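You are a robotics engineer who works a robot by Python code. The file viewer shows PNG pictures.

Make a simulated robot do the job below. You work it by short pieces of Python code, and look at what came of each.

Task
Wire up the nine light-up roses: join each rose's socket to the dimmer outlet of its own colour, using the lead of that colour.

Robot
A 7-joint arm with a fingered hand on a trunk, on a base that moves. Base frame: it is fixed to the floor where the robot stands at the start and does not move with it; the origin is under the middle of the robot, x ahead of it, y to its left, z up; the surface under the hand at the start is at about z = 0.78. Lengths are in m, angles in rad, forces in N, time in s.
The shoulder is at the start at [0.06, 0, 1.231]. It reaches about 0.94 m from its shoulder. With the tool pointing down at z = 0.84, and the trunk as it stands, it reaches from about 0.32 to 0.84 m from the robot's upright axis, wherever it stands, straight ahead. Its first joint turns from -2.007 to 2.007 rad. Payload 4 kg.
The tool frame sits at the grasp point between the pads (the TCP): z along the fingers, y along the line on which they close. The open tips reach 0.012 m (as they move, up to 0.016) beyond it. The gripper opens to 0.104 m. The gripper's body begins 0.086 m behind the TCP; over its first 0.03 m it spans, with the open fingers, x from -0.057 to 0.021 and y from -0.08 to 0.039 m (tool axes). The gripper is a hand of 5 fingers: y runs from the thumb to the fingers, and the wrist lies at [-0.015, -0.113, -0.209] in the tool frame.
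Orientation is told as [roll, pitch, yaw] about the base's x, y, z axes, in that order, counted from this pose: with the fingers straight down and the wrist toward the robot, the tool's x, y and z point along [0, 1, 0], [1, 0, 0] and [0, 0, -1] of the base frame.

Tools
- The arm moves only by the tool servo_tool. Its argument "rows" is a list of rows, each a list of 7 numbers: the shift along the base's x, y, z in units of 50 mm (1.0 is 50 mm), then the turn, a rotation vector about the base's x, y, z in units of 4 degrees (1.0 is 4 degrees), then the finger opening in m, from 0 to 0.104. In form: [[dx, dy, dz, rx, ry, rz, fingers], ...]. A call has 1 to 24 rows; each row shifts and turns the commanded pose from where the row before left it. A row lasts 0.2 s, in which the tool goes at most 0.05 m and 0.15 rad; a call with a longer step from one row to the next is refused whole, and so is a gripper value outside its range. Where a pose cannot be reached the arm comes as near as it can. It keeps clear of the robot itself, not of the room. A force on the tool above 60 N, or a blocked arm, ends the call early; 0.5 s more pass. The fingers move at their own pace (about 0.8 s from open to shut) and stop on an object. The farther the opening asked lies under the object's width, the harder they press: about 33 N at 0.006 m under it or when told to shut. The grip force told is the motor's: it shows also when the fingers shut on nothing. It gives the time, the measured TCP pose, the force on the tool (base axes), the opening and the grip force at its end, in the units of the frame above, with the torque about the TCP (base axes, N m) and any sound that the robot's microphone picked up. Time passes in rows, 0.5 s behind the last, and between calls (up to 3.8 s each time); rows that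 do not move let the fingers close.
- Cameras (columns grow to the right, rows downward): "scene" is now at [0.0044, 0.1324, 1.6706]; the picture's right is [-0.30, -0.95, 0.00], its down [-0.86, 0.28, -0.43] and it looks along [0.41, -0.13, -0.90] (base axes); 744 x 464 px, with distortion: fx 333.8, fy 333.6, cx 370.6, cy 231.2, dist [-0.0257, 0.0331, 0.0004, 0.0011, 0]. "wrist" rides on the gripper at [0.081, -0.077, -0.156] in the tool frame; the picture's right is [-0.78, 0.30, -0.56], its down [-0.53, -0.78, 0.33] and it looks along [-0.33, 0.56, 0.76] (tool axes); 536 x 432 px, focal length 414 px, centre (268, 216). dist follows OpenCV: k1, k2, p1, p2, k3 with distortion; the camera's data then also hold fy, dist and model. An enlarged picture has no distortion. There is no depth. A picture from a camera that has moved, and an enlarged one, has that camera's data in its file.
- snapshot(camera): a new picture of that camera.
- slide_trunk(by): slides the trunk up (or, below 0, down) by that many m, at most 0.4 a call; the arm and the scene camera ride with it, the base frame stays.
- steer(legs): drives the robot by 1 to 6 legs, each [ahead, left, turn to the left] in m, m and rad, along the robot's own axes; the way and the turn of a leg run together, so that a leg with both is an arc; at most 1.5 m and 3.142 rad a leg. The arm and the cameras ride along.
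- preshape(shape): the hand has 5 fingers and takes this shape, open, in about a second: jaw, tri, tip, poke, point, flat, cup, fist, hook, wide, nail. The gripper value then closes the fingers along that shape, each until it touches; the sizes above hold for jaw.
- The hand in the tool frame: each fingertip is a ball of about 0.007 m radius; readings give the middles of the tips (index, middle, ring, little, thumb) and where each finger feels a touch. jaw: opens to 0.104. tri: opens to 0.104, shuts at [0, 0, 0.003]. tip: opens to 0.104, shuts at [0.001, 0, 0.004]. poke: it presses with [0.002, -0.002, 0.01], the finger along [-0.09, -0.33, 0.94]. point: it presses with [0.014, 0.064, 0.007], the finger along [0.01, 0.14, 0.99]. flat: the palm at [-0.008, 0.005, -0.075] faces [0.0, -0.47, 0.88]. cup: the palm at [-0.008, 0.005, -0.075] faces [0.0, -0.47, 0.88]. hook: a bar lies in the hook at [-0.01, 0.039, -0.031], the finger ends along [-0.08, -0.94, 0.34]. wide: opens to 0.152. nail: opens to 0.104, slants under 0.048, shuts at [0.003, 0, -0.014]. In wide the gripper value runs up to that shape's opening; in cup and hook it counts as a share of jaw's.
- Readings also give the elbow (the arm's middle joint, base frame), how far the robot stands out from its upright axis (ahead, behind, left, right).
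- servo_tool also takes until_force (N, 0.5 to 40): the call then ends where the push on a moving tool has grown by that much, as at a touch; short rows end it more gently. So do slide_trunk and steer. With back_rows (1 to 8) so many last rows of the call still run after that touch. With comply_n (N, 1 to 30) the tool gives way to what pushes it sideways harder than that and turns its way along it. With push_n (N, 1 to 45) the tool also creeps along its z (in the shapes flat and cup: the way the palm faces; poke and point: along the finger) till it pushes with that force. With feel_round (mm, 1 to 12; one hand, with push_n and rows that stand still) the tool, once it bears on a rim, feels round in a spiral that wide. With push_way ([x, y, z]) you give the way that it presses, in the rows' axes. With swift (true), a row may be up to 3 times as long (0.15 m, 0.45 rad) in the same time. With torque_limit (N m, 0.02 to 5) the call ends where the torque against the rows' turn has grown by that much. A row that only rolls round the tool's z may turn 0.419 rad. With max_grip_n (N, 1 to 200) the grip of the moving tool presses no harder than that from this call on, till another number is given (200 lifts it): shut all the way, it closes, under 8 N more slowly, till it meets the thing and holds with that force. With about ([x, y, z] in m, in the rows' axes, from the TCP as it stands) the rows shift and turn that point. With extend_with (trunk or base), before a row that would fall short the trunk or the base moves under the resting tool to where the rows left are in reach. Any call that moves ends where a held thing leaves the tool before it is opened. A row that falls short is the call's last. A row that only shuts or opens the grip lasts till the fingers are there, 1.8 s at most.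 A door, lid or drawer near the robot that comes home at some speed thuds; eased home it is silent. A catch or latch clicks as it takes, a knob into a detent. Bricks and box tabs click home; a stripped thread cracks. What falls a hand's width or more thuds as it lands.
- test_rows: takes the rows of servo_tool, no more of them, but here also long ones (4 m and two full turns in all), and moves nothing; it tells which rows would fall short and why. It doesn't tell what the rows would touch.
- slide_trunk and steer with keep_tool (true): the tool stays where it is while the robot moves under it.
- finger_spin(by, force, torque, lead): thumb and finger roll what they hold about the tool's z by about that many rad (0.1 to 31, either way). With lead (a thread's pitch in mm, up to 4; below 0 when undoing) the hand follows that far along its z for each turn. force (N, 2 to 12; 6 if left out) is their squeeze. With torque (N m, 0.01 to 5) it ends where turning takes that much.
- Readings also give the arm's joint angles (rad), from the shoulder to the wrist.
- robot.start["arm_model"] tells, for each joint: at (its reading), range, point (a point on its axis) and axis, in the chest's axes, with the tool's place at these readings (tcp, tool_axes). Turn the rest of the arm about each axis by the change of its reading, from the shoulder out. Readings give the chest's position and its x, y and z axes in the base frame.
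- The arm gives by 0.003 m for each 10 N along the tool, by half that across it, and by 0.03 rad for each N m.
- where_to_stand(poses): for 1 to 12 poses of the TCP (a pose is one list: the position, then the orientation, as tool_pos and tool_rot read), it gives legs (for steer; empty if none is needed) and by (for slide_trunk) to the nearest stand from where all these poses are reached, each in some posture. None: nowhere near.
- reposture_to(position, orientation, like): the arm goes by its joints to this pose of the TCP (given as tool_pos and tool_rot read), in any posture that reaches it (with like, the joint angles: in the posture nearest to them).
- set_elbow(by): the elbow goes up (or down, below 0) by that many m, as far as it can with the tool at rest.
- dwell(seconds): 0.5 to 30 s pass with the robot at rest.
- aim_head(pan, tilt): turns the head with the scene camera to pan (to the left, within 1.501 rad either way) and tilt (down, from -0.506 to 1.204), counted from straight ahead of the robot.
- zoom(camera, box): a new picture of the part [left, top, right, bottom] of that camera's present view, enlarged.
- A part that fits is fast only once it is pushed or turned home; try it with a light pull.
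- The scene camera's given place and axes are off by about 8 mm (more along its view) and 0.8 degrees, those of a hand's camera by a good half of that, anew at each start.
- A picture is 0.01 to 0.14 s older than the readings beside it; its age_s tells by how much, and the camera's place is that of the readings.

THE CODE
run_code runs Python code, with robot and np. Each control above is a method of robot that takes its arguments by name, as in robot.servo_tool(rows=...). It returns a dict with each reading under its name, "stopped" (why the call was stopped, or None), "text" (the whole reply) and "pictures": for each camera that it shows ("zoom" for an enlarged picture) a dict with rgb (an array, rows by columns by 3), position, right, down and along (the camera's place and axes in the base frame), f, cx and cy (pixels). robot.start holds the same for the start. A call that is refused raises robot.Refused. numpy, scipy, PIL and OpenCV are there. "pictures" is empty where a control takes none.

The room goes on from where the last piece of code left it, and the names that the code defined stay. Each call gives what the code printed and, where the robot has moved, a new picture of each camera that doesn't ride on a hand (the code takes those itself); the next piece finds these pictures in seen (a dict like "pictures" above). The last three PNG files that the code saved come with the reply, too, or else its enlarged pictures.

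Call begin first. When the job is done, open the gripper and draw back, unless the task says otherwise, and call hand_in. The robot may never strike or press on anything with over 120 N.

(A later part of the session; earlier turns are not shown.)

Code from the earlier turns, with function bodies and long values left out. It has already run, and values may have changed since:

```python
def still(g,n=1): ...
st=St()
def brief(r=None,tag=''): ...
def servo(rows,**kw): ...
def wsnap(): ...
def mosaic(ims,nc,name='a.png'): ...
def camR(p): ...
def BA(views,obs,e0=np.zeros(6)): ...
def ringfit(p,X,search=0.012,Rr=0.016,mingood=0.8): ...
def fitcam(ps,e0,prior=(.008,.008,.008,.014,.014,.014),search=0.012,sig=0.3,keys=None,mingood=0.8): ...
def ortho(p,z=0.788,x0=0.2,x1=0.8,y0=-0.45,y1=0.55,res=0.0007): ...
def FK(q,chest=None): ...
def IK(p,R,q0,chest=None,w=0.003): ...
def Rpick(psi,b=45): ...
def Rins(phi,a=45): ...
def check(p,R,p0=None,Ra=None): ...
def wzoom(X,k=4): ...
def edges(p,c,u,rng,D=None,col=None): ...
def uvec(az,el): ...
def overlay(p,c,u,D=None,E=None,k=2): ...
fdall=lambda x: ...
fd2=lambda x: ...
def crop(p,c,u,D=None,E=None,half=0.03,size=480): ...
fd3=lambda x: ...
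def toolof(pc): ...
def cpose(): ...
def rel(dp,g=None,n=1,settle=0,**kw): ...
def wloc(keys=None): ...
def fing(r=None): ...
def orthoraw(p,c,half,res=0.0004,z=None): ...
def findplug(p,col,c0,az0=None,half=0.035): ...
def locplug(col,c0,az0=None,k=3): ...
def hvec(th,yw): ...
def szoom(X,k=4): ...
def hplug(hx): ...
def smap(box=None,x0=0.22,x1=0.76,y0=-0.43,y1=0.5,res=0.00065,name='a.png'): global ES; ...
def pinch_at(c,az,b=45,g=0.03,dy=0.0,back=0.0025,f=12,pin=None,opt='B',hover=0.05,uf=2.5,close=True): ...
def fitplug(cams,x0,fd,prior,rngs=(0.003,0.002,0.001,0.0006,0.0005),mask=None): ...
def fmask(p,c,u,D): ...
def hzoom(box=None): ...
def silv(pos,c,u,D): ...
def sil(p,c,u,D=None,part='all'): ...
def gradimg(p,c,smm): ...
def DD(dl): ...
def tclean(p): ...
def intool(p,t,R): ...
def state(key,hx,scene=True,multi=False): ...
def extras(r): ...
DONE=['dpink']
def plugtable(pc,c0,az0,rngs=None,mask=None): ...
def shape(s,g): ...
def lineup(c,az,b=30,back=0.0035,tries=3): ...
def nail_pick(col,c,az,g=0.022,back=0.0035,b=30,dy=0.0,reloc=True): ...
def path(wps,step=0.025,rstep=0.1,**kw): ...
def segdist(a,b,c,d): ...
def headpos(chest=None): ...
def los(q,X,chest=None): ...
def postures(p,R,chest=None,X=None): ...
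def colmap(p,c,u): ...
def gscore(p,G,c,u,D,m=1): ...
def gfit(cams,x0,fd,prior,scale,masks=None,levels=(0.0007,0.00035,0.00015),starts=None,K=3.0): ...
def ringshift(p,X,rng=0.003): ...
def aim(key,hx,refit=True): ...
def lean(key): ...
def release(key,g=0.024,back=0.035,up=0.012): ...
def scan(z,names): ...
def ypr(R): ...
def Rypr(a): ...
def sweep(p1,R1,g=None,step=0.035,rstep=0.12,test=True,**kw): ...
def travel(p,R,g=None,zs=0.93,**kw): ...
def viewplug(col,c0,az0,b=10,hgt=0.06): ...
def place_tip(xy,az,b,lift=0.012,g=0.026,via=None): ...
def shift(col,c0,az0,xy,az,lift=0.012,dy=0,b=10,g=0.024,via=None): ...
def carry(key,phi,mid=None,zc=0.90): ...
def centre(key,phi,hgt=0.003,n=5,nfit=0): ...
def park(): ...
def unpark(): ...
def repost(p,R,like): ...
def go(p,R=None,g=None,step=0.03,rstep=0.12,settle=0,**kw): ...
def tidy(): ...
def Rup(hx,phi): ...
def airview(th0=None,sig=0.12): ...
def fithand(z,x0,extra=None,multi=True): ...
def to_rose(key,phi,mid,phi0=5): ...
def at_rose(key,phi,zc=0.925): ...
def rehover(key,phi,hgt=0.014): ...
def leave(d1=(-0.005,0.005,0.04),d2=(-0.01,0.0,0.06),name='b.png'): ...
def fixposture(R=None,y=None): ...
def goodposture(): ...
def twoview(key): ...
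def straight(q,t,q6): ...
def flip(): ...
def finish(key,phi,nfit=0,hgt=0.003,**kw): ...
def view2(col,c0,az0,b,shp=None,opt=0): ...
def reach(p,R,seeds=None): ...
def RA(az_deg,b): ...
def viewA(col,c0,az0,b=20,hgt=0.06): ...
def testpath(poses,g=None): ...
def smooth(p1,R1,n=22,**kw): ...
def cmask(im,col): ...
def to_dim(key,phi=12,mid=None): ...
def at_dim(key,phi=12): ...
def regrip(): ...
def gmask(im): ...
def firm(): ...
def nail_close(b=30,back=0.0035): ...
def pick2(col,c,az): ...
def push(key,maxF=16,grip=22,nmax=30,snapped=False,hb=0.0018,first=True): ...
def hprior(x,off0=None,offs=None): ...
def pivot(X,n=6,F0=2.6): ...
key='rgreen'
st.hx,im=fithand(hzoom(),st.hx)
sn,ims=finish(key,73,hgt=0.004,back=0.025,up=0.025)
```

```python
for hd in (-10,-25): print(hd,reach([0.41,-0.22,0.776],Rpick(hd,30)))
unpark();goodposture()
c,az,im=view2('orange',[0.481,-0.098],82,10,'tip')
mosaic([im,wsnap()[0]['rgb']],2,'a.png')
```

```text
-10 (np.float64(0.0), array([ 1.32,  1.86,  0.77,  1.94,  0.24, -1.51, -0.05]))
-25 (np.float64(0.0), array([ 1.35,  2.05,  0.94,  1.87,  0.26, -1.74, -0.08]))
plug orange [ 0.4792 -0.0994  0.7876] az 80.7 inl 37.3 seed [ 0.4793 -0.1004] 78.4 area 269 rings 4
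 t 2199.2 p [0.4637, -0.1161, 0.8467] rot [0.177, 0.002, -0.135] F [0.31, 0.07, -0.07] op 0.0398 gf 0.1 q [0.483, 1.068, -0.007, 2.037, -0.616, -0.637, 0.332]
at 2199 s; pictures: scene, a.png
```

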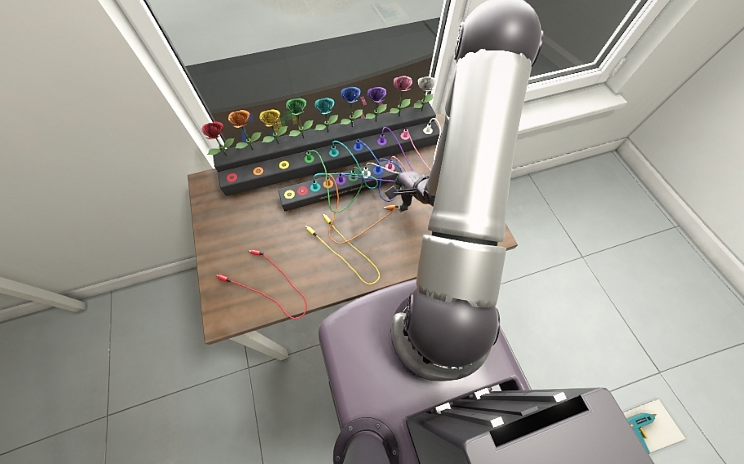

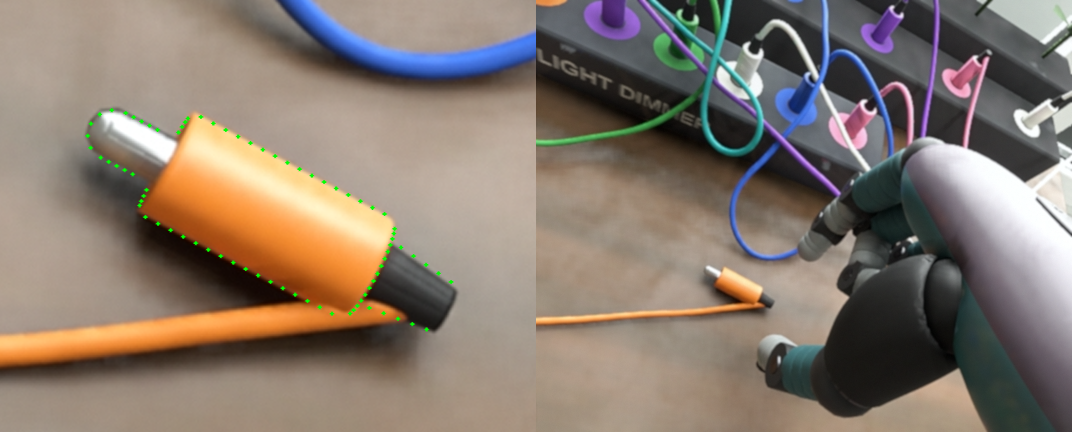

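```python
ok=pinch_at(c,az,b=10,g=0.032,dy=0.0075,hover=0.03,f=7,back=0.0)
i1=hzoom()['rgb'];print(ok)
if ok and st.r.get('touch'):
    print(testpath([([0.43,-0.15,0.81],Rpick(30,10)),([0.405,-0.22,0.805],Rpick(-15,10))])[:200])
    rel([-0.02,0,0.004],n=3)
    ok=place_tip([0.405,-0.215],np.radians(-15),10,lift=0.012,via=[[0.42,-0.17]]);brief()
    i2=wsnap()[0]['rgb']
    mosaic([i1,i2],2,'a.png')
    park();smap(name='b.png')
else: mosaic([i1,wsnap()[0]['rgb']],2,'a.png')
```

```text
down at [ 2.1552 -1.2628  1.9894] ['dpink', 'rpink']
op 0.0309 gf 0.1 idx [-0.0001, 0.0226, 0.0042] th [-0.0003, -0.0245, 0.0023] touch None
op 0.0051 gf 6.5 idx [0.0015, 0.0103, 0.005] th [0.0, -0.0104, 0.0028] touch [[-0.001, 0.0072, 0.0045], None, None, None, [0.0011, -0.0053, 0.0052]]
True
every row is in reach
fingertips at the last pose, as now bent (base frame): [[0.404, -0.23, 0.801], [0.388, -0.212, 0.86], [0.372, -0.204, 0.864], [0.36, -0.201, 0.868], [0.408, -0.21, 0.802]]
op 0.0051 gf 7.4 idx [0.0015, 0.0103, 0.005] th [0.0, -0.0104, 0.0028] touch [[0.0, 0.0071, 0.005], None, None, None, [0.0005, -0.0047, 0.0062]]
 t 2218.7 p [0.4022, -0.2151, 0.8341] rot [0.172, 0.002, -1.838] F [0.0, 0.0, -0.7] op 0.0251 gf 0.1 q [0.232, 1.107, -0.051, 1.969, 1.435, -0.607, 0.188]
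at 2232 s; pictures: scene, a.png, b.png
```

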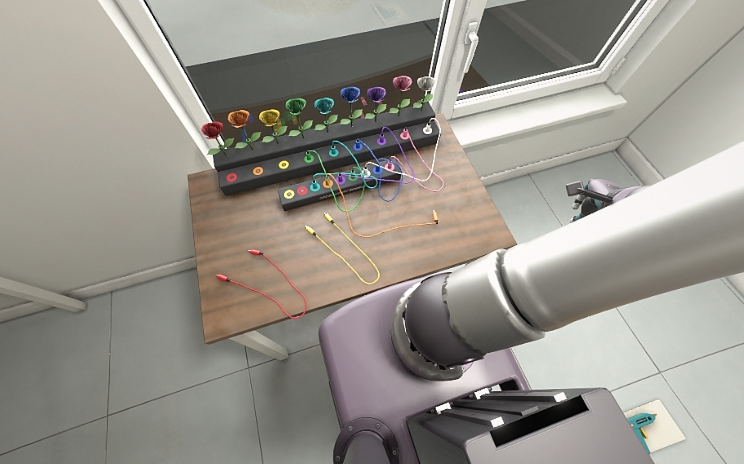

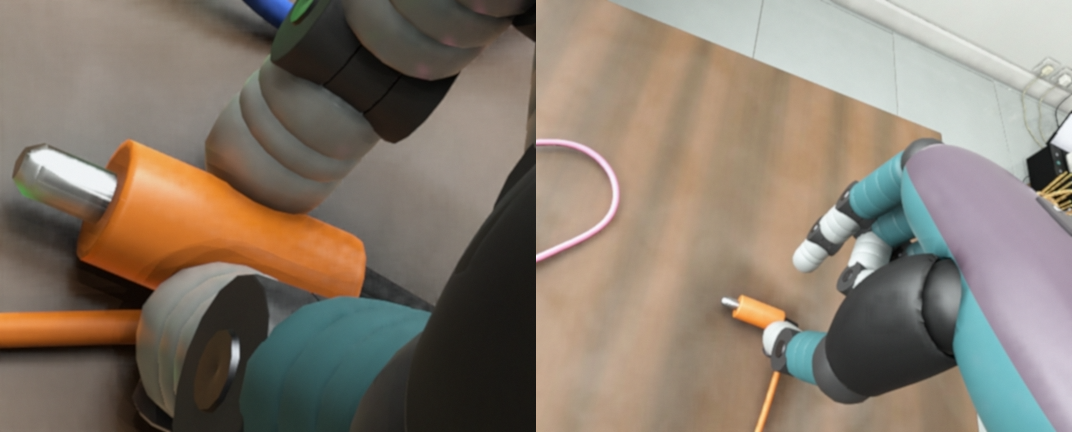

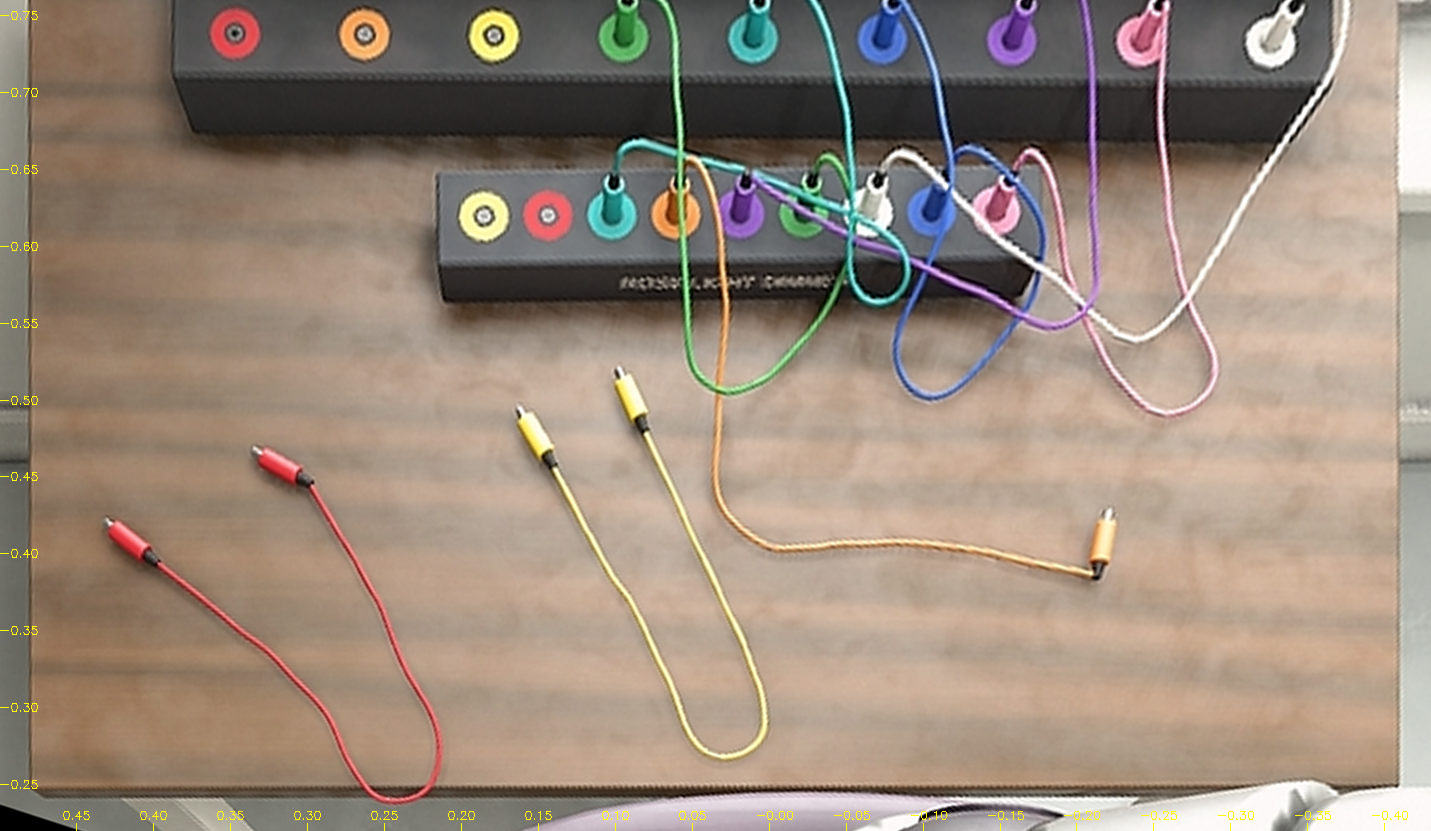

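```python
unpark();goodposture()
c,az,im=view2('yellow',[0.477,0.152],25,10,'tip')
if c is not None and st.r['joint angles'][5]<0:
    ok=pinch_at(c,az,b=10,g=0.024,hover=0.03,f=7,back=0.0)
    i1=hzoom()['rgb']
    if ok and st.r.get('touch'):
        ok=place_tip([0.525,0.255],np.radians(45),10,lift=0.012)
        i2=wsnap()[0]['rgb']
        sweep([0.5,0.27,0.9],cpose()[1])
        c,az,im2=view2('red',[0.456,0.317],61,30,'nail')
        mosaic([i1,i2,im2,wsnap()[0]['rgb']],2,'a.png')
```

```text
t 2240.3 p [0.4394, -0.1993, 1.0208] rot [-0.002, 0.004, -0.529] F [-1.0, -0.3, -0.2] op 0.0251 gf 0.1 q [0.469, 0.468, -0.051, 2.21, -0.051, -0.178, 0.073] 
plug yellow [0.4752 0.1519 0.7876] az 31.6 inl 46.4 seed [0.4753 0.1505] 32.9 area 323 rings 3
 t 2252.3 p [0.4412, 0.1575, 1.0217] rot [0.174, -0.005, -1.131] F [-0.3, 0.1, 0.3] op 0.0371 gf 0.1 q [-0.585, 0.593, 0.133, 2.025, 2.089, -0.895, -0.412] 
plug yellow [0.4753 0.1518 0.7876] az 31.7 inl 46.6 seed [0.4757 0.1507] 32.3 area 324 rings 3
 t 2254.1 p [0.4508, 0.1527, 0.8467] rot [0.171, 0.003, -1.022] F [1.14, -0.5, 0.0] op 0.0371 gf 0.1 q [-0.656, 1.089, -0.003, 1.901, 1.648, -0.654, 0.035] 
down at [-0.6989  0.4831  2.2794] ['dyellow', 'dred', 'dteal']
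op 0.0259 gf 0.1 idx [0.0004, 0.0193, 0.0036] th [0.0, -0.0198, 0.0032] touch None
op 0.0067 gf 6.9 idx [0.0027, 0.0081, 0.0046] th [0.0002, -0.0136, 0.0028] touch [[0.0012, 0.0034, 0.0061], None, None, None, [0.0007, -0.0081, 0.0045]]
op 0.006 gf 6.7 idx [0.0017, 0.0072, 0.0039] th [0.0007, -0.0135, 0.0023] touch [[0.0006, 0.0043, 0.006], None, None, None, [-0.0002, -0.0076, 0.0053]]
plug red [0.4557 0.3174 0.7876] az 61.0 inl 47.1 seed [0.4564 0.3176] 61.4 area 300 rings 4
 t 2278.0 p [0.4336, 0.3078, 0.8486] rot [0.525, -0.001, -0.503] F [0.01, -0.05, 0.39] op 0.0406 gf 0.1 q [-0.787, 1.176, 0.087, 1.934, 0.808, -0.843, 0.656]
at 2278 s; pictures: scene, a.png
```

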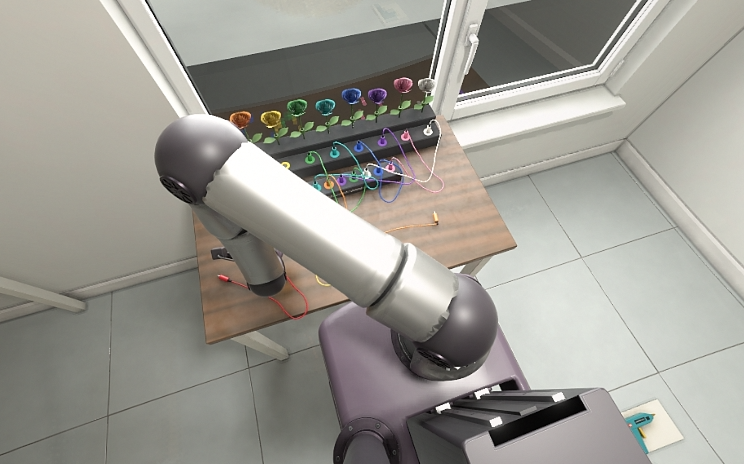

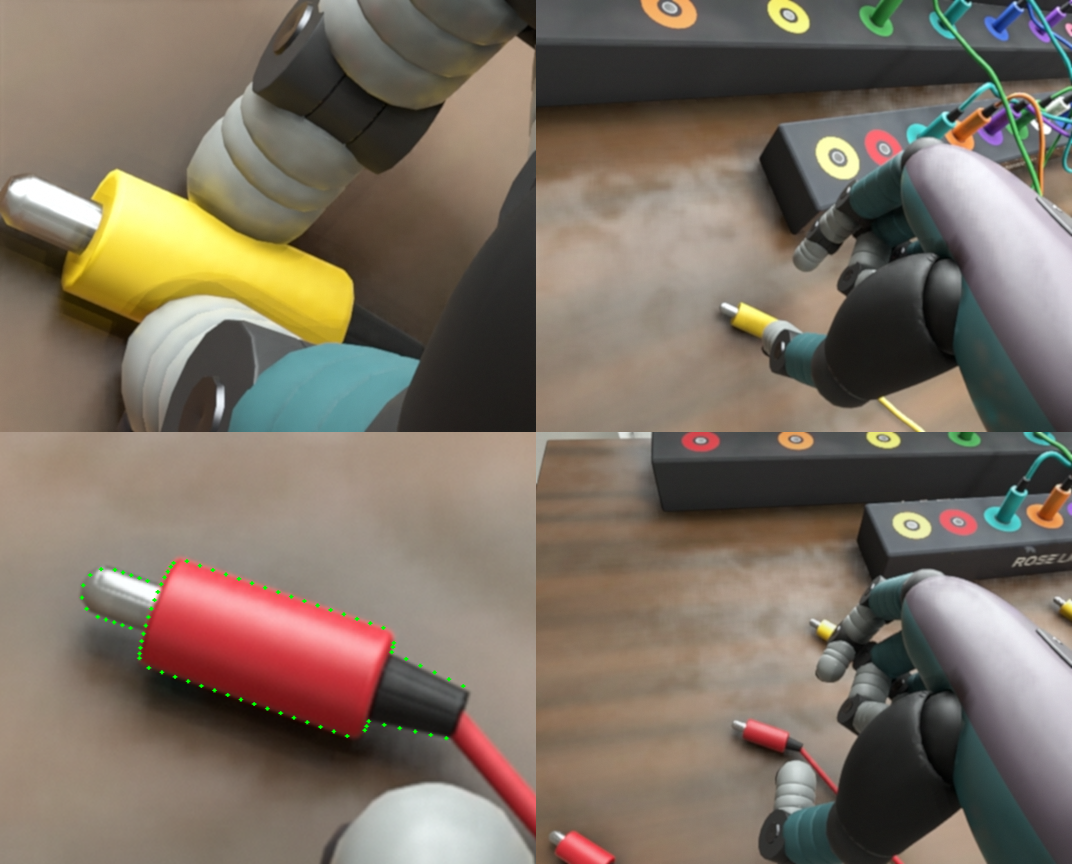

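```python
ok,ims=pick2('red',c,az)
mosaic(ims+[wsnap()[0]['rgb']],3,'a.png')
```

```text
down at [0.0433 0.0264 0.7303] ['dyellow', 'dred']
op 0.021 gf 0.2 idx [0.0034, 0.0185, -0.0138] th [0.0027, -0.0179, -0.015] touch None
lineup: along -0.2 left -0.3 yaw -0.2 score 67.6
op 0.006 gf 3.2 idx [0.0035, 0.0104, -0.0124] th [0.0036, -0.0127, -0.0151] touch [[0.0027, 0.0053, -0.011], None, None, None, [0.0019, -0.0072, -0.0142]]
inhand c [  4.5  -1.3 -10.7] th 28.8 yw -2.3 dl 0.04 tip [23.9 -2.2 -0. ] score 49.4 prior [-1.1 -0.2 -0.4 -1.   0.3]
weak grip, again
 t 2289.8 p [0.4567, 0.3168, 0.7751] rot [0.52, -0.001, -0.503] F [-0.5, -0.4, -0.2] op 0.0064 gf 4.6 q [-0.78, 1.395, 0.065, 1.707, 0.777, -0.82, 0.661] STOP stopped in row 7: the force on the tool changed by as much as was asked; the commanded pose now lies on the row's line, as far along as the tool got
op 0.0179 gf 0.0 idx [0.003, 0.0165, -0.013] th [0.0028, -0.0167, -0.016] touch None
op 0.0063 gf 8.0 idx [0.0038, 0.0092, -0.0145] th [0.0026, -0.0127, -0.0158] touch [[0.0025, 0.004, -0.0127], None, None, None, [0.0031, -0.0068, -0.0129]]
inhand c [  4.5  -2.2 -11.4] th 28.8 yw -2.3 dl -0.05 tip [24.  -3.  -0.7] score 42.9 prior [-1.4  0.7 -0.4 -1.1 -0.3]
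True
 t 2296.3 p [0.4564, 0.3183, 0.7969] rot [0.52, 0.001, -0.501] F [-0.6, -0.7, -0.1] op 0.0063 gf 8.0 q [-0.777, 1.332, 0.068, 1.756, 0.789, -0.812, 0.646]
at 2296 s; pictures: scene, a.png
```

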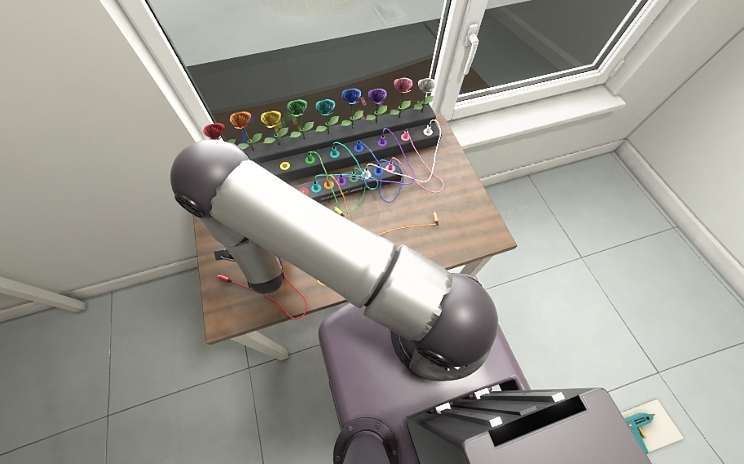

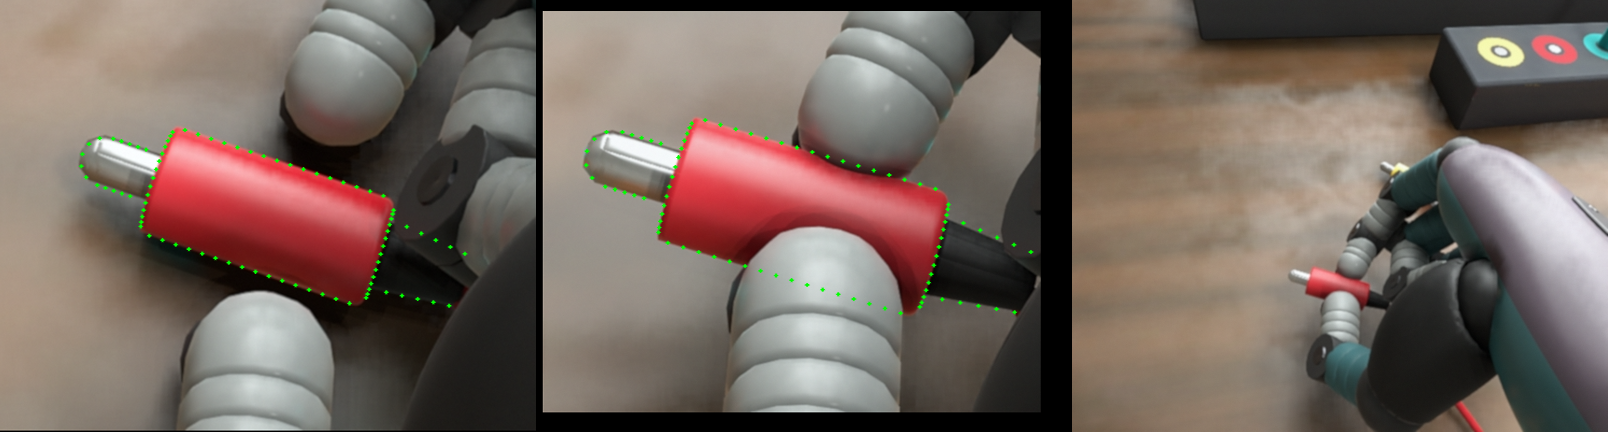

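```python
key='dred'
t,R=cpose();sweep([0.445,0.31,0.88],R,step=0.02)
sweep([0.44,0.19,0.93],Rpick(65,20),step=0.02);tidy()
sweep([0.50,0.145,0.93],Rins(12,60),step=0.025,rstep=0.1);tidy();servo(still(0,1));fing();brief()
ims=airview();ims+=at_dim(key)
mosaic(ims,3,'a.png')
```

```text
elbow up [-1.6, 1.632, -1.059, 1.74, 0.073, 0.412, 0.625] -> [-1.525, 1.574, -0.939, 1.707, -0.297, 0.428, 0.955]
op 0.0057 gf 8.0 idx [0.0038, 0.0092, -0.0145] th [0.0032, -0.012, -0.0145] touch [[0.0026, 0.0039, -0.0112], None, None, None, [0.0022, -0.0072, -0.0127]]
 t 2306.5 p [0.5006, 0.1451, 0.9318] rot [-1.045, -0.001, 0.208] F [0.0, 0.05, -0.33] op 0.0057 gf 8.0 q [-1.525, 1.574, -0.939, 1.707, -0.297, 0.428, 0.955] 
inhand c [  4.1  -1.8 -10.2] th 26.8 yw -3.5 dl -0.01 tip [23.9 -3.1 -0.2] score 49.4 prior [-1.3  2.5 -0.6 -0.3 -0.1]
rings 7 15
op 0.0057 gf 7.7 idx [0.0038, 0.0092, -0.0145] th [0.0032, -0.012, -0.0145] touch [[0.0014, 0.0045, -0.0104], None, None, None, [0.0022, -0.0068, -0.0128]]
 t 2311.9 p [0.6012, 0.1327, 0.8551] rot [-1.104, -0.065, 0.21] F [0.12, -0.3, 0.14] op 0.0057 gf 7.7 q [-1.244, 1.833, -0.958, 1.264, -0.4, 0.55, 1.093] 
inhand c [  4.3  -2.  -10.6] th 27.4 yw -3.5 dl -0.04 tip [24.  -3.3 -0.4] score 50.5 prior [-1.6  1.7 -0.6 -0.  -0.2]
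tip-socket mm [ 0.3 -0.3 11.7] axis [ 0.008 -0.009 -1.   ] rings 2 0.08 17
at 2312 s; pictures: scene, a.png
```

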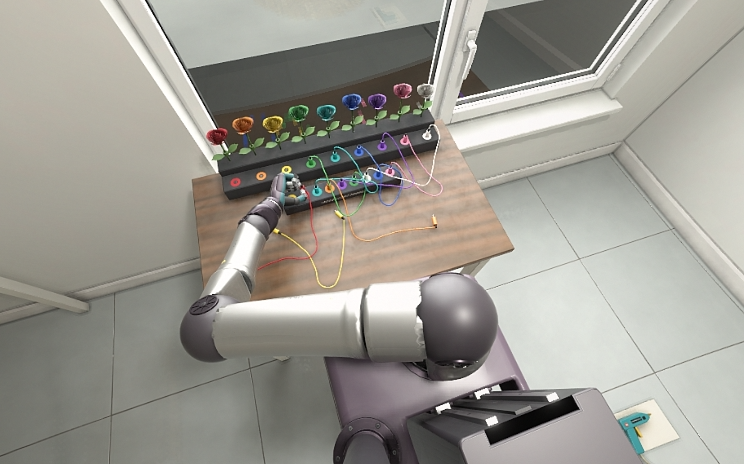

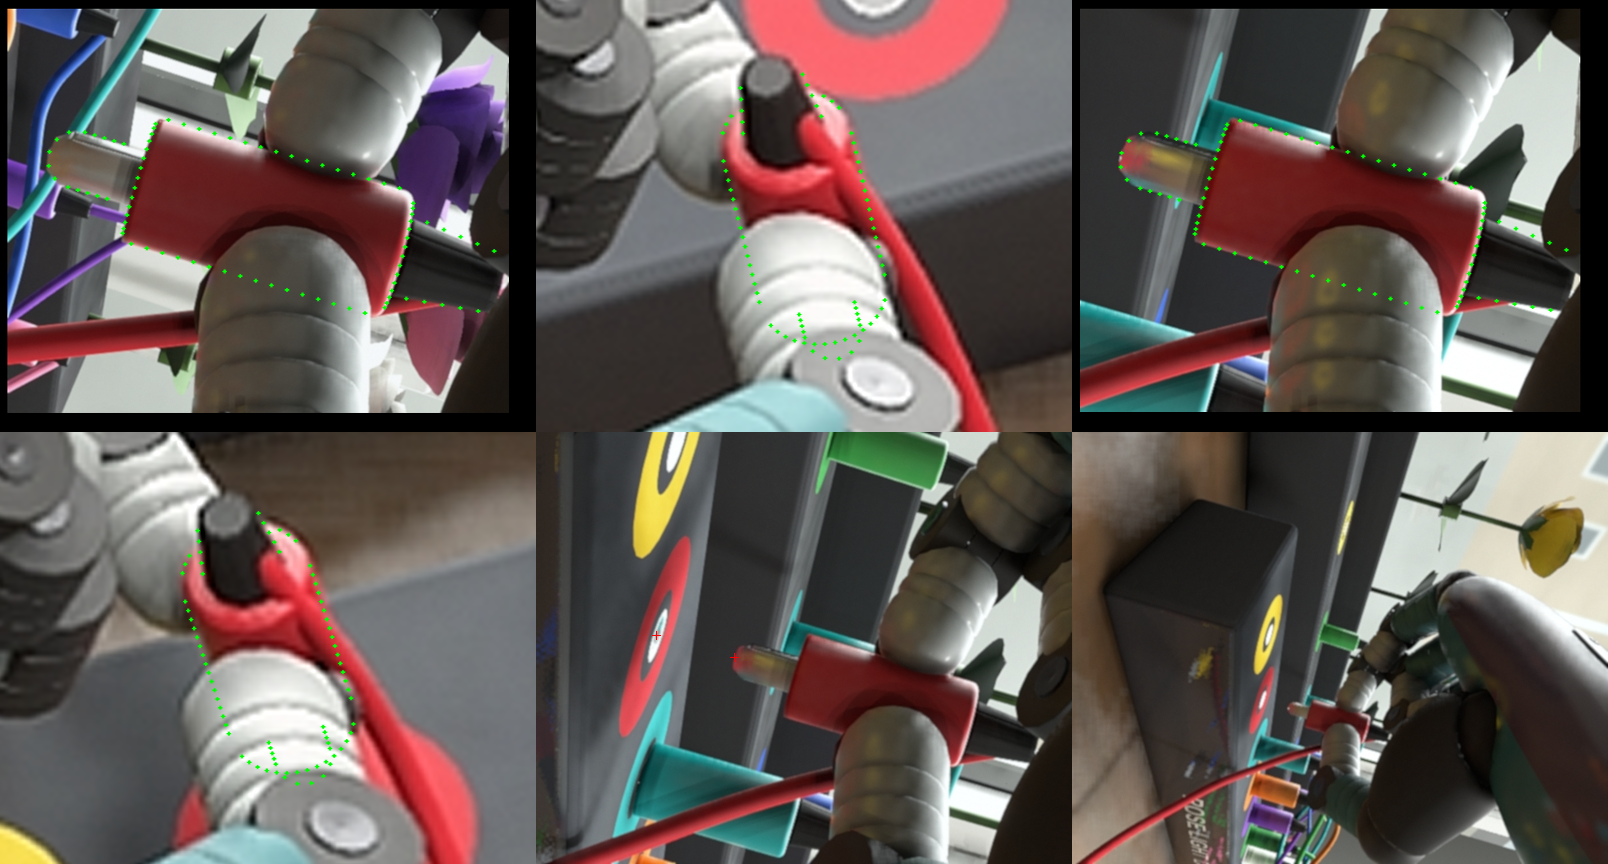

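```python
sn,ims=finish(key,12);print(sn,DONE);brief()
mosaic(ims,3,'a.png')
```

```text
tip-socket mm [-1.1  1.5 12.1] axis [ 0.008 -0.009 -1.   ] ringshift mm [-0.9 -0.5] q 0.37
tip-socket mm [-0.4 -0.6  3.7] axis [-0.001 -0.001 -1.   ] ringshift mm [-0.6 -1.2] q 0.34
tip-socket mm [-0.1 -0.1  3.9] axis [ 0.001 -0.    -1.   ] ringshift mm [0.3 0.1] q 0.36
-1.0:(-0.2 0.1 -0.3 g9) -3.2:(-0.2 0.2 0.2 g8) -3.2:(-0.2 0.2 0.4 g7) -4.0:(0.2 0.1 1.2 g8) -5.1:(0.4 -0.3 1.1 g4) -6.7:(0.7 -0.0 2.7 g8) -6.1:(0.1 -0.8 3.1 g14) -7.7:(-0.3 -0.4 4.1 g14) -8.8:(-0.7 0.1 4.4 g14) -8.5:(-0.4 -0.4 4.8 g14) -9.6:(-0.4 0.3 6.3 g14) -11.3:(-0.5 0.4 6.3 g22) -11.6:(-0.2 0.6 7.1 g23) -10.8:(-0.2 1.2 7.9 g22) -11.4:(0.2 -0.5 10.1 g22) -13.4:(0.1 0.6 9.3 g22) -15.2:(0.3 -1.1 8.1 g22)*snap -15.6:(0.5 -1.6 8.7 g22) -15.7:(0.2 -1.4 10.2 g22) -15.7:(0.3 -1.5 10.4 g22) -15.8:(1.5 -1.0 12.7 g23)
op 0.0038 gf 22.6 idx [0.004, 0.0079, -0.0127] th [-0.0001, -0.0125, -0.0149] touch [[0.002, 0.0034, -0.0103], None, None, None, [0.0021, -0.0068, -0.0103]]
pull [7.01, 4.44, 3.66, 1.7, -0.44, -2.03]
withdrawn None None
True ['dpink', 'rpink', 'dblue', 'dwhite', 'rwhite', 'rblue', 'dgreen', 'rpurple', 'dpurple', 'dorange', 'dteal', 'rteal', 'rgreen', 'dred']
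 t 2338.8 p [0.5929, 0.1671, 0.842] rot [-1.093, -0.061, 0.209] F [0.6, -0.3, 0.4] op 0.0245 gf 0.1 q [-1.216, 1.782, -0.848, 1.183, -0.538, 0.663, 1.155]
at 2339 s; pictures: scene, a.png
```

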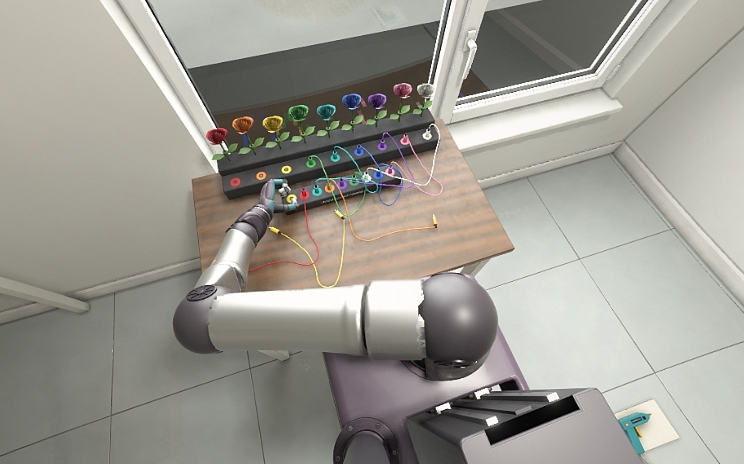

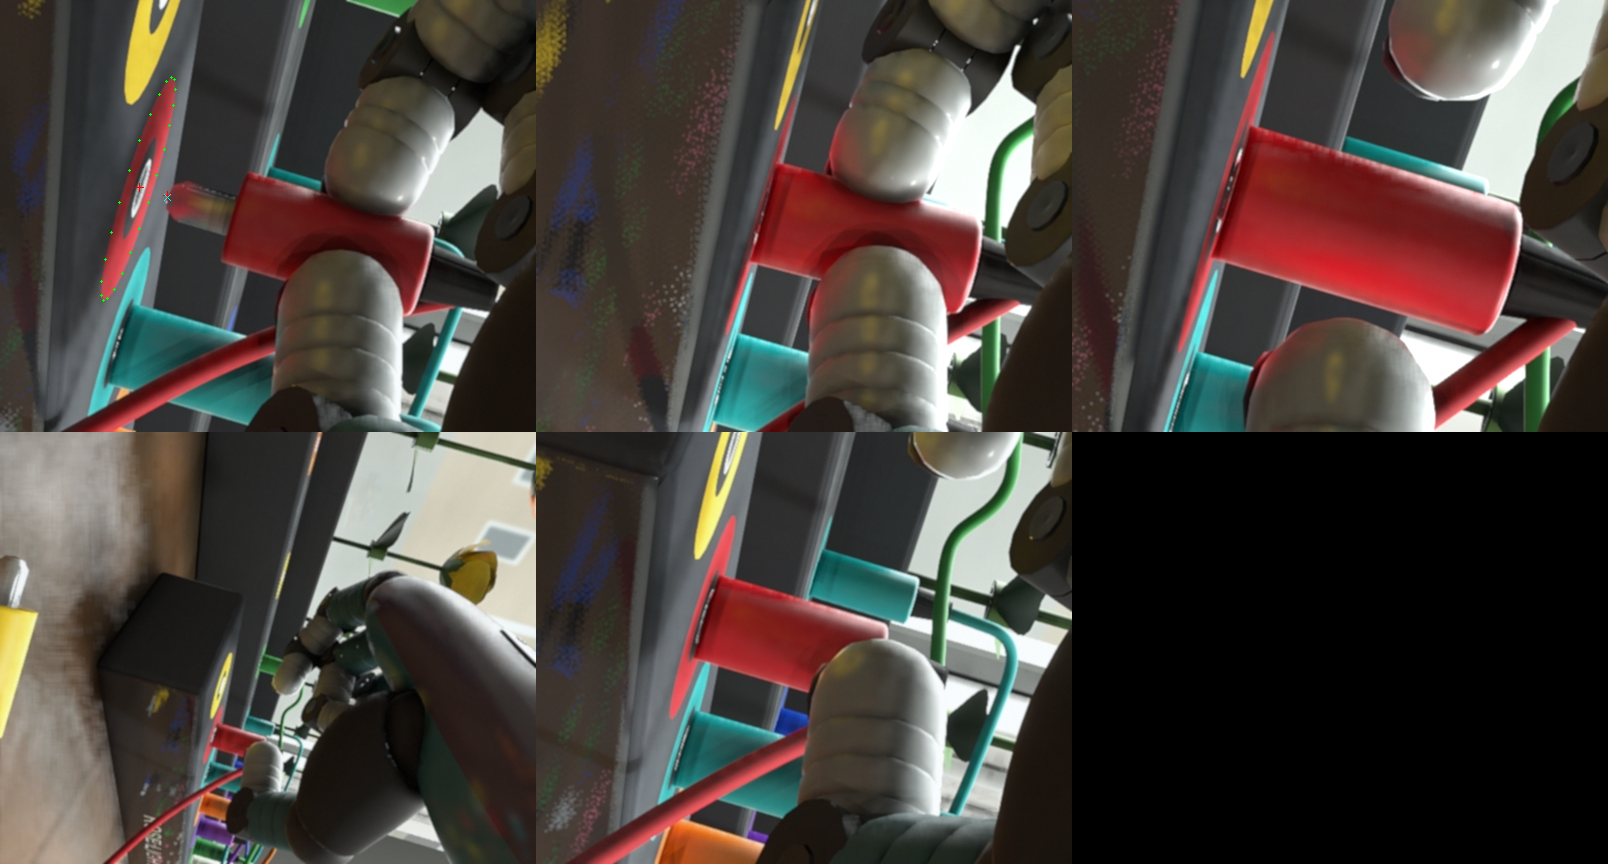

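```python
if leave(): 
    sweep([0.5,0.16,1.0],Rins(0,20));goodposture()
    park(); smap();brief()
```

```text
None None
None None
 t 2350.3 p [0.4401, 0.1612, 1.0204] rot [-0.346, 0.006, -0.001] F [0.4, 0.5, -0.1] op 0.0245 gf 0.2 q [-0.656, 0.564, 0.031, 2.115, 1.688, -0.648, -1.278] 
 t 2358.6 p [0.2214, -0.4468, 1.0018] rot [0.0, 0.003, -0.701] F [-0.16, -0.52, 0.14] op 0.0245 gf 0.1 q [1.639, 0.665, 0.284, 1.962, 1.393, 0.255, -2.079]
at 2359 s; pictures: scene, b.png, a.png
```

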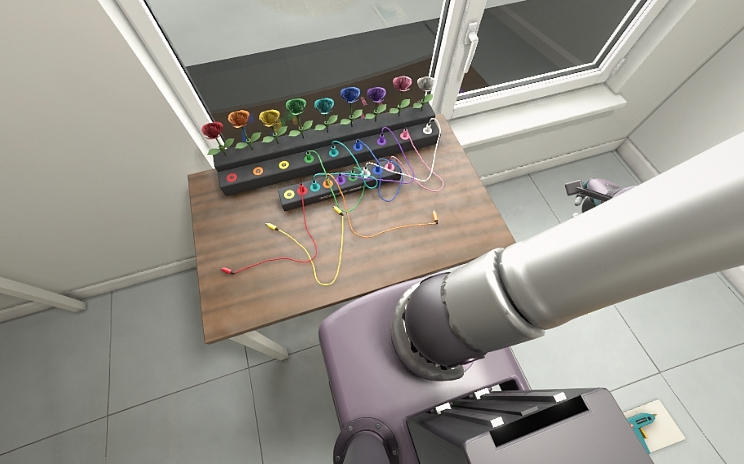

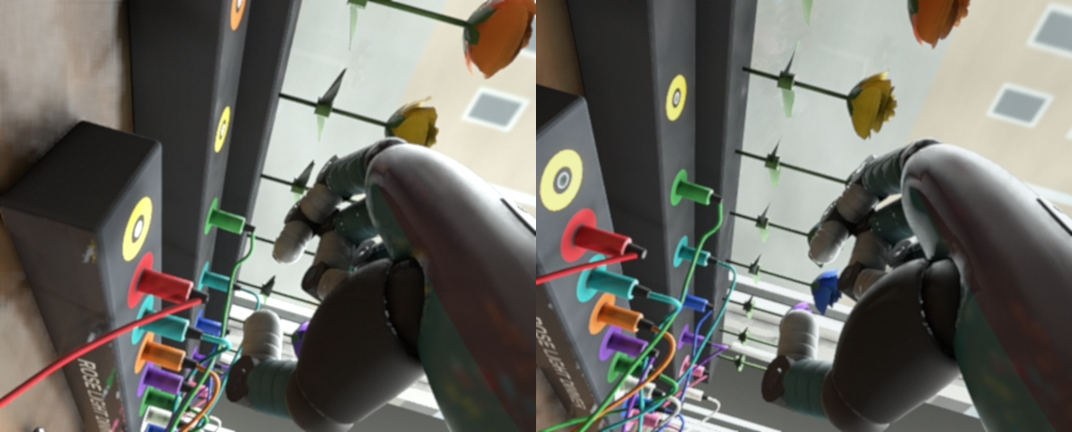

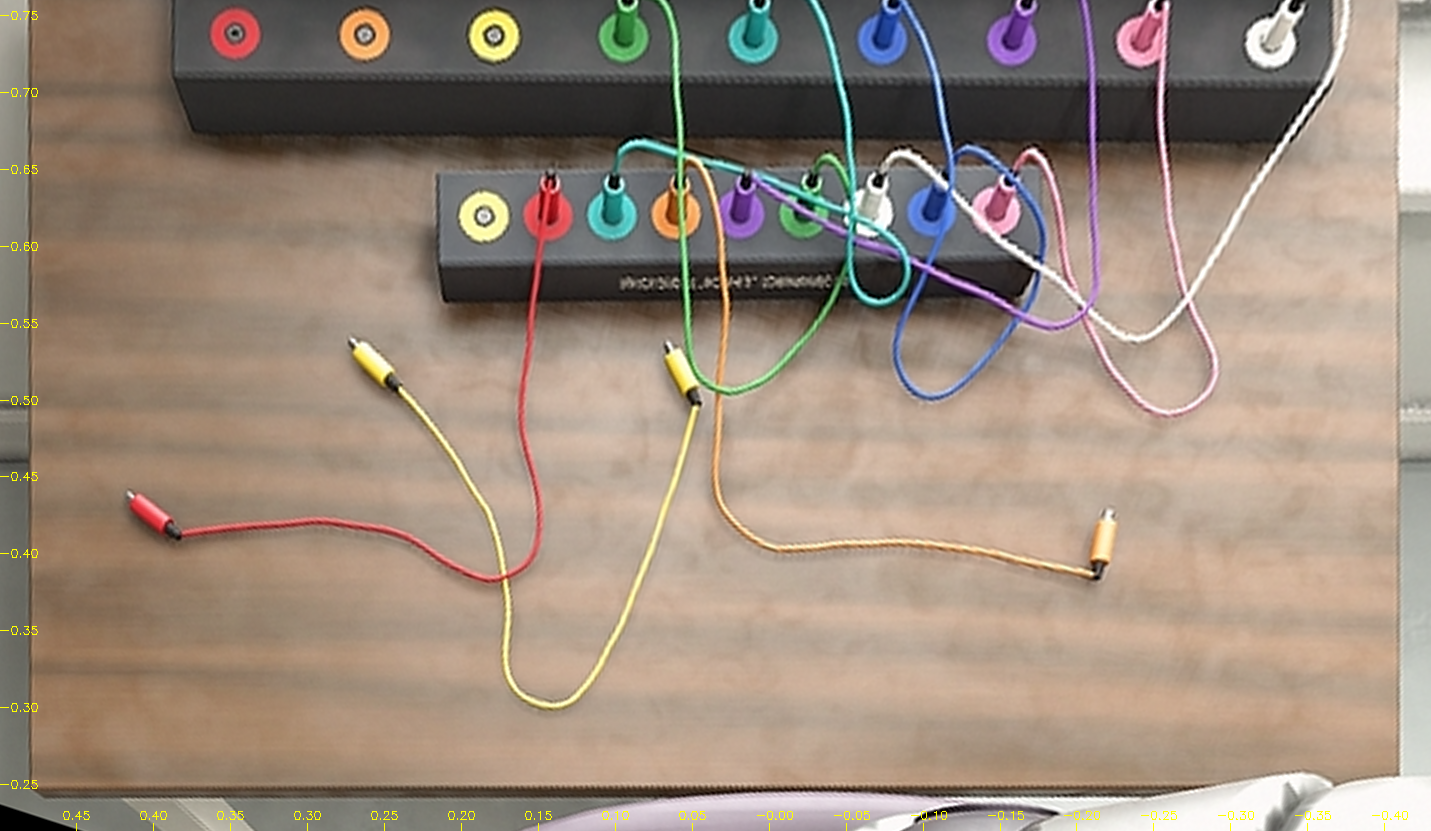

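```python
unpark();goodposture()
c,az,im=view2('yellow',[0.524,0.259],45,30,'nail')
if c is not None and st.r['joint angles'][5]<0:
    ok,ims=pick2('yellow',c,az)
    mosaic([im]+ims+[wsnap()[0]['rgb']],2,'a.png')
```

```text
t 2366.3 p [0.4389, -0.2043, 1.0202] rot [0.0, 0.0, -0.528] F [0.0, 0.2, -0.4] op 0.0245 gf 0.0 q [0.482, 0.476, -0.051, 2.206, -0.096, -0.188, 0.108] 
plug yellow [0.5227 0.2569 0.7876] az 46.0 inl 46.9 seed [0.5239 0.257 ] 46.1 area 276 rings 6
 t 2372.4 p [0.4977, 0.2544, 0.8479] rot [0.529, 0.003, -0.783] F [-0.22, 0.38, 0.36] op 0.0403 gf 0.1 q [-0.625, 1.178, 0.126, 1.836, 1.019, -0.827, 0.536] 
down at [ 0.4168 -0.1598  1.069 ] ['dyellow']
op 0.0215 gf 0.0 idx [0.0025, 0.0181, -0.0137] th [0.0029, -0.0198, -0.0152] touch [None, None, None, None, [-0.0018, -0.0212, -0.0079]]
lineup: along -0.1 left 0.0 yaw -0.2 score 68.1
op 0.0067 gf 8.1 idx [0.0035, 0.0091, -0.0142] th [0.002, -0.0132, -0.0155] touch [[0.0032, 0.0049, -0.0125], None, None, None, [0.0026, -0.0068, -0.0139]]
inhand c [  4.3  -1.5 -11.5] th 29.3 yw -3.9 dl 0.06 tip [23.6 -3.  -0.7] score 41.8 prior [ 0.1 -0.3 -0.7 -0.6  0.4]
True
 t 2381.9 p [0.5241, 0.2571, 0.7971] rot [0.519, 0.0, -0.769] F [0.9, -0.3, 0.4] op 0.0067 gf 8.1 q [-0.602, 1.326, 0.105, 1.672, 0.972, -0.794, 0.518]
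at 2382 s; pictures: scene, a.png
```

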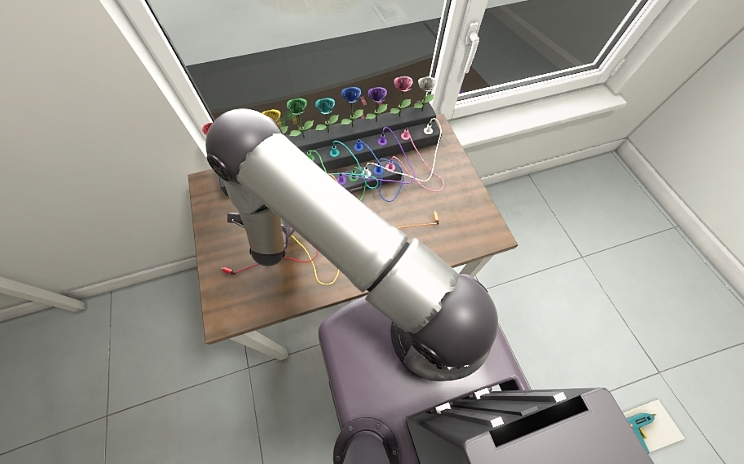

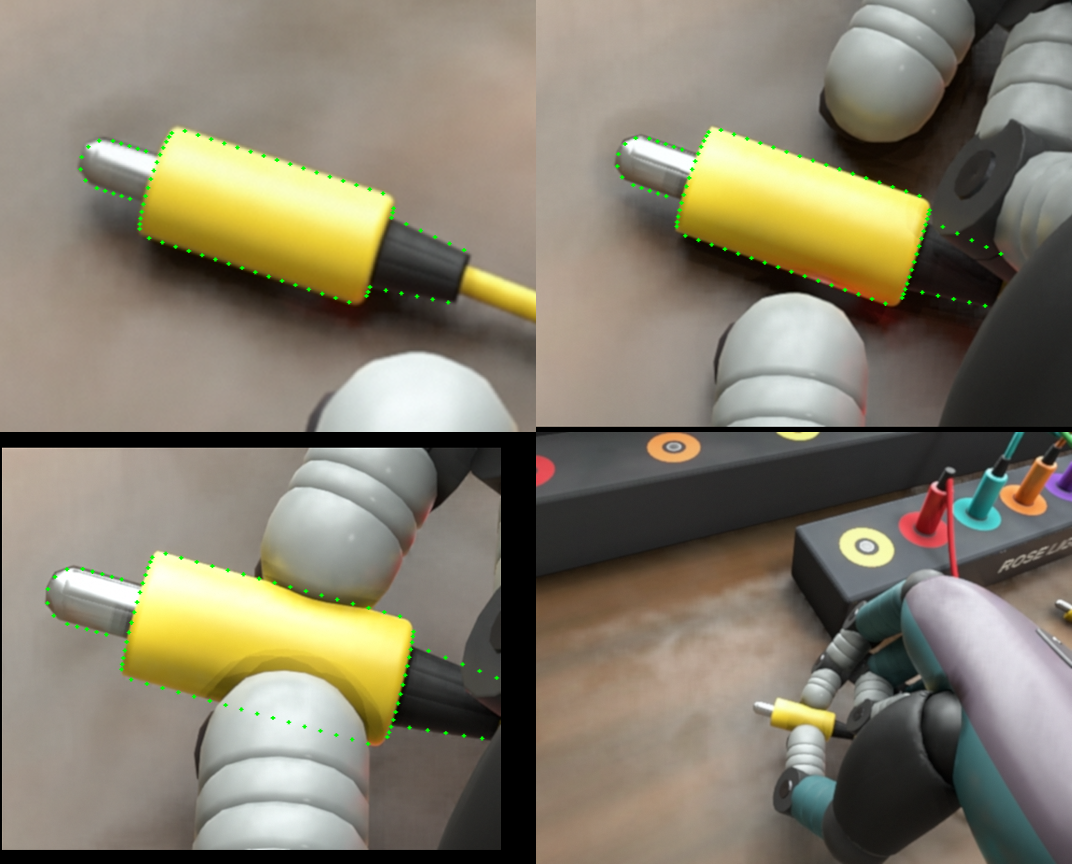

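```python
key='dyellow'
t,R=cpose();sweep([0.51,0.25,0.87],R,step=0.02)
sweep([0.50,0.21,0.91],Rpick(75,10),step=0.02);tidy()
sweep([0.53,0.19,0.91],Rins(12,60),step=0.025,rstep=0.1);tidy();servo(still(0,1));fing();brief()
ims=airview();ims+=at_dim(key)
mosaic(ims,3,'a.png')
```

```text
op 0.0065 gf 7.9 idx [0.0035, 0.0091, -0.0142] th [0.0035, -0.013, -0.0152] touch [[0.0031, 0.0049, -0.0137], None, None, None, [0.0033, -0.0075, -0.0142]]
 t 2389.3 p [0.5293, 0.1898, 0.9113] rot [-1.045, 0.001, 0.212] F [-0.66, 0.14, 0.15] op 0.0065 gf 7.9 q [-1.002, 1.243, -0.262, 1.531, 1.836, -0.96, -1.7] 
inhand c [  4.9  -1.3 -10.8] th 28.3 yw 0.4 dl -0.16 tip [24.5 -1.1 -0.2] score 53.2 prior [-0.1  1.   0.1 -0.1 -1.1]
rings 5 20
op 0.0066 gf 7.6 idx [0.0035, 0.0091, -0.0142] th [0.0035, -0.013, -0.0152] touch [[0.0029, 0.0053, -0.0126], None, None, None, [0.0024, -0.0067, -0.0145]]
 t 2394.5 p [0.5975, 0.1734, 0.8544] rot [-1.082, 0.01, 0.206] F [0.27, -0.17, -0.32] op 0.0066 gf 7.6 q [-0.878, 1.466, -0.29, 1.236, 1.841, -0.937, -1.805] 
inhand c [  4.6  -1.3 -10.8] th 28.8 yw -1.3 dl -0.12 tip [24.1 -1.8 -0.1] score 54.4 prior [-0.   1.2 -0.2  0.2 -0.8]
tip-socket mm [-2.1 -0.7 12.4] axis [-0.026 -0.02  -0.999] rings 6 0.2 15
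at 2395 s; pictures: scene, a.png
```

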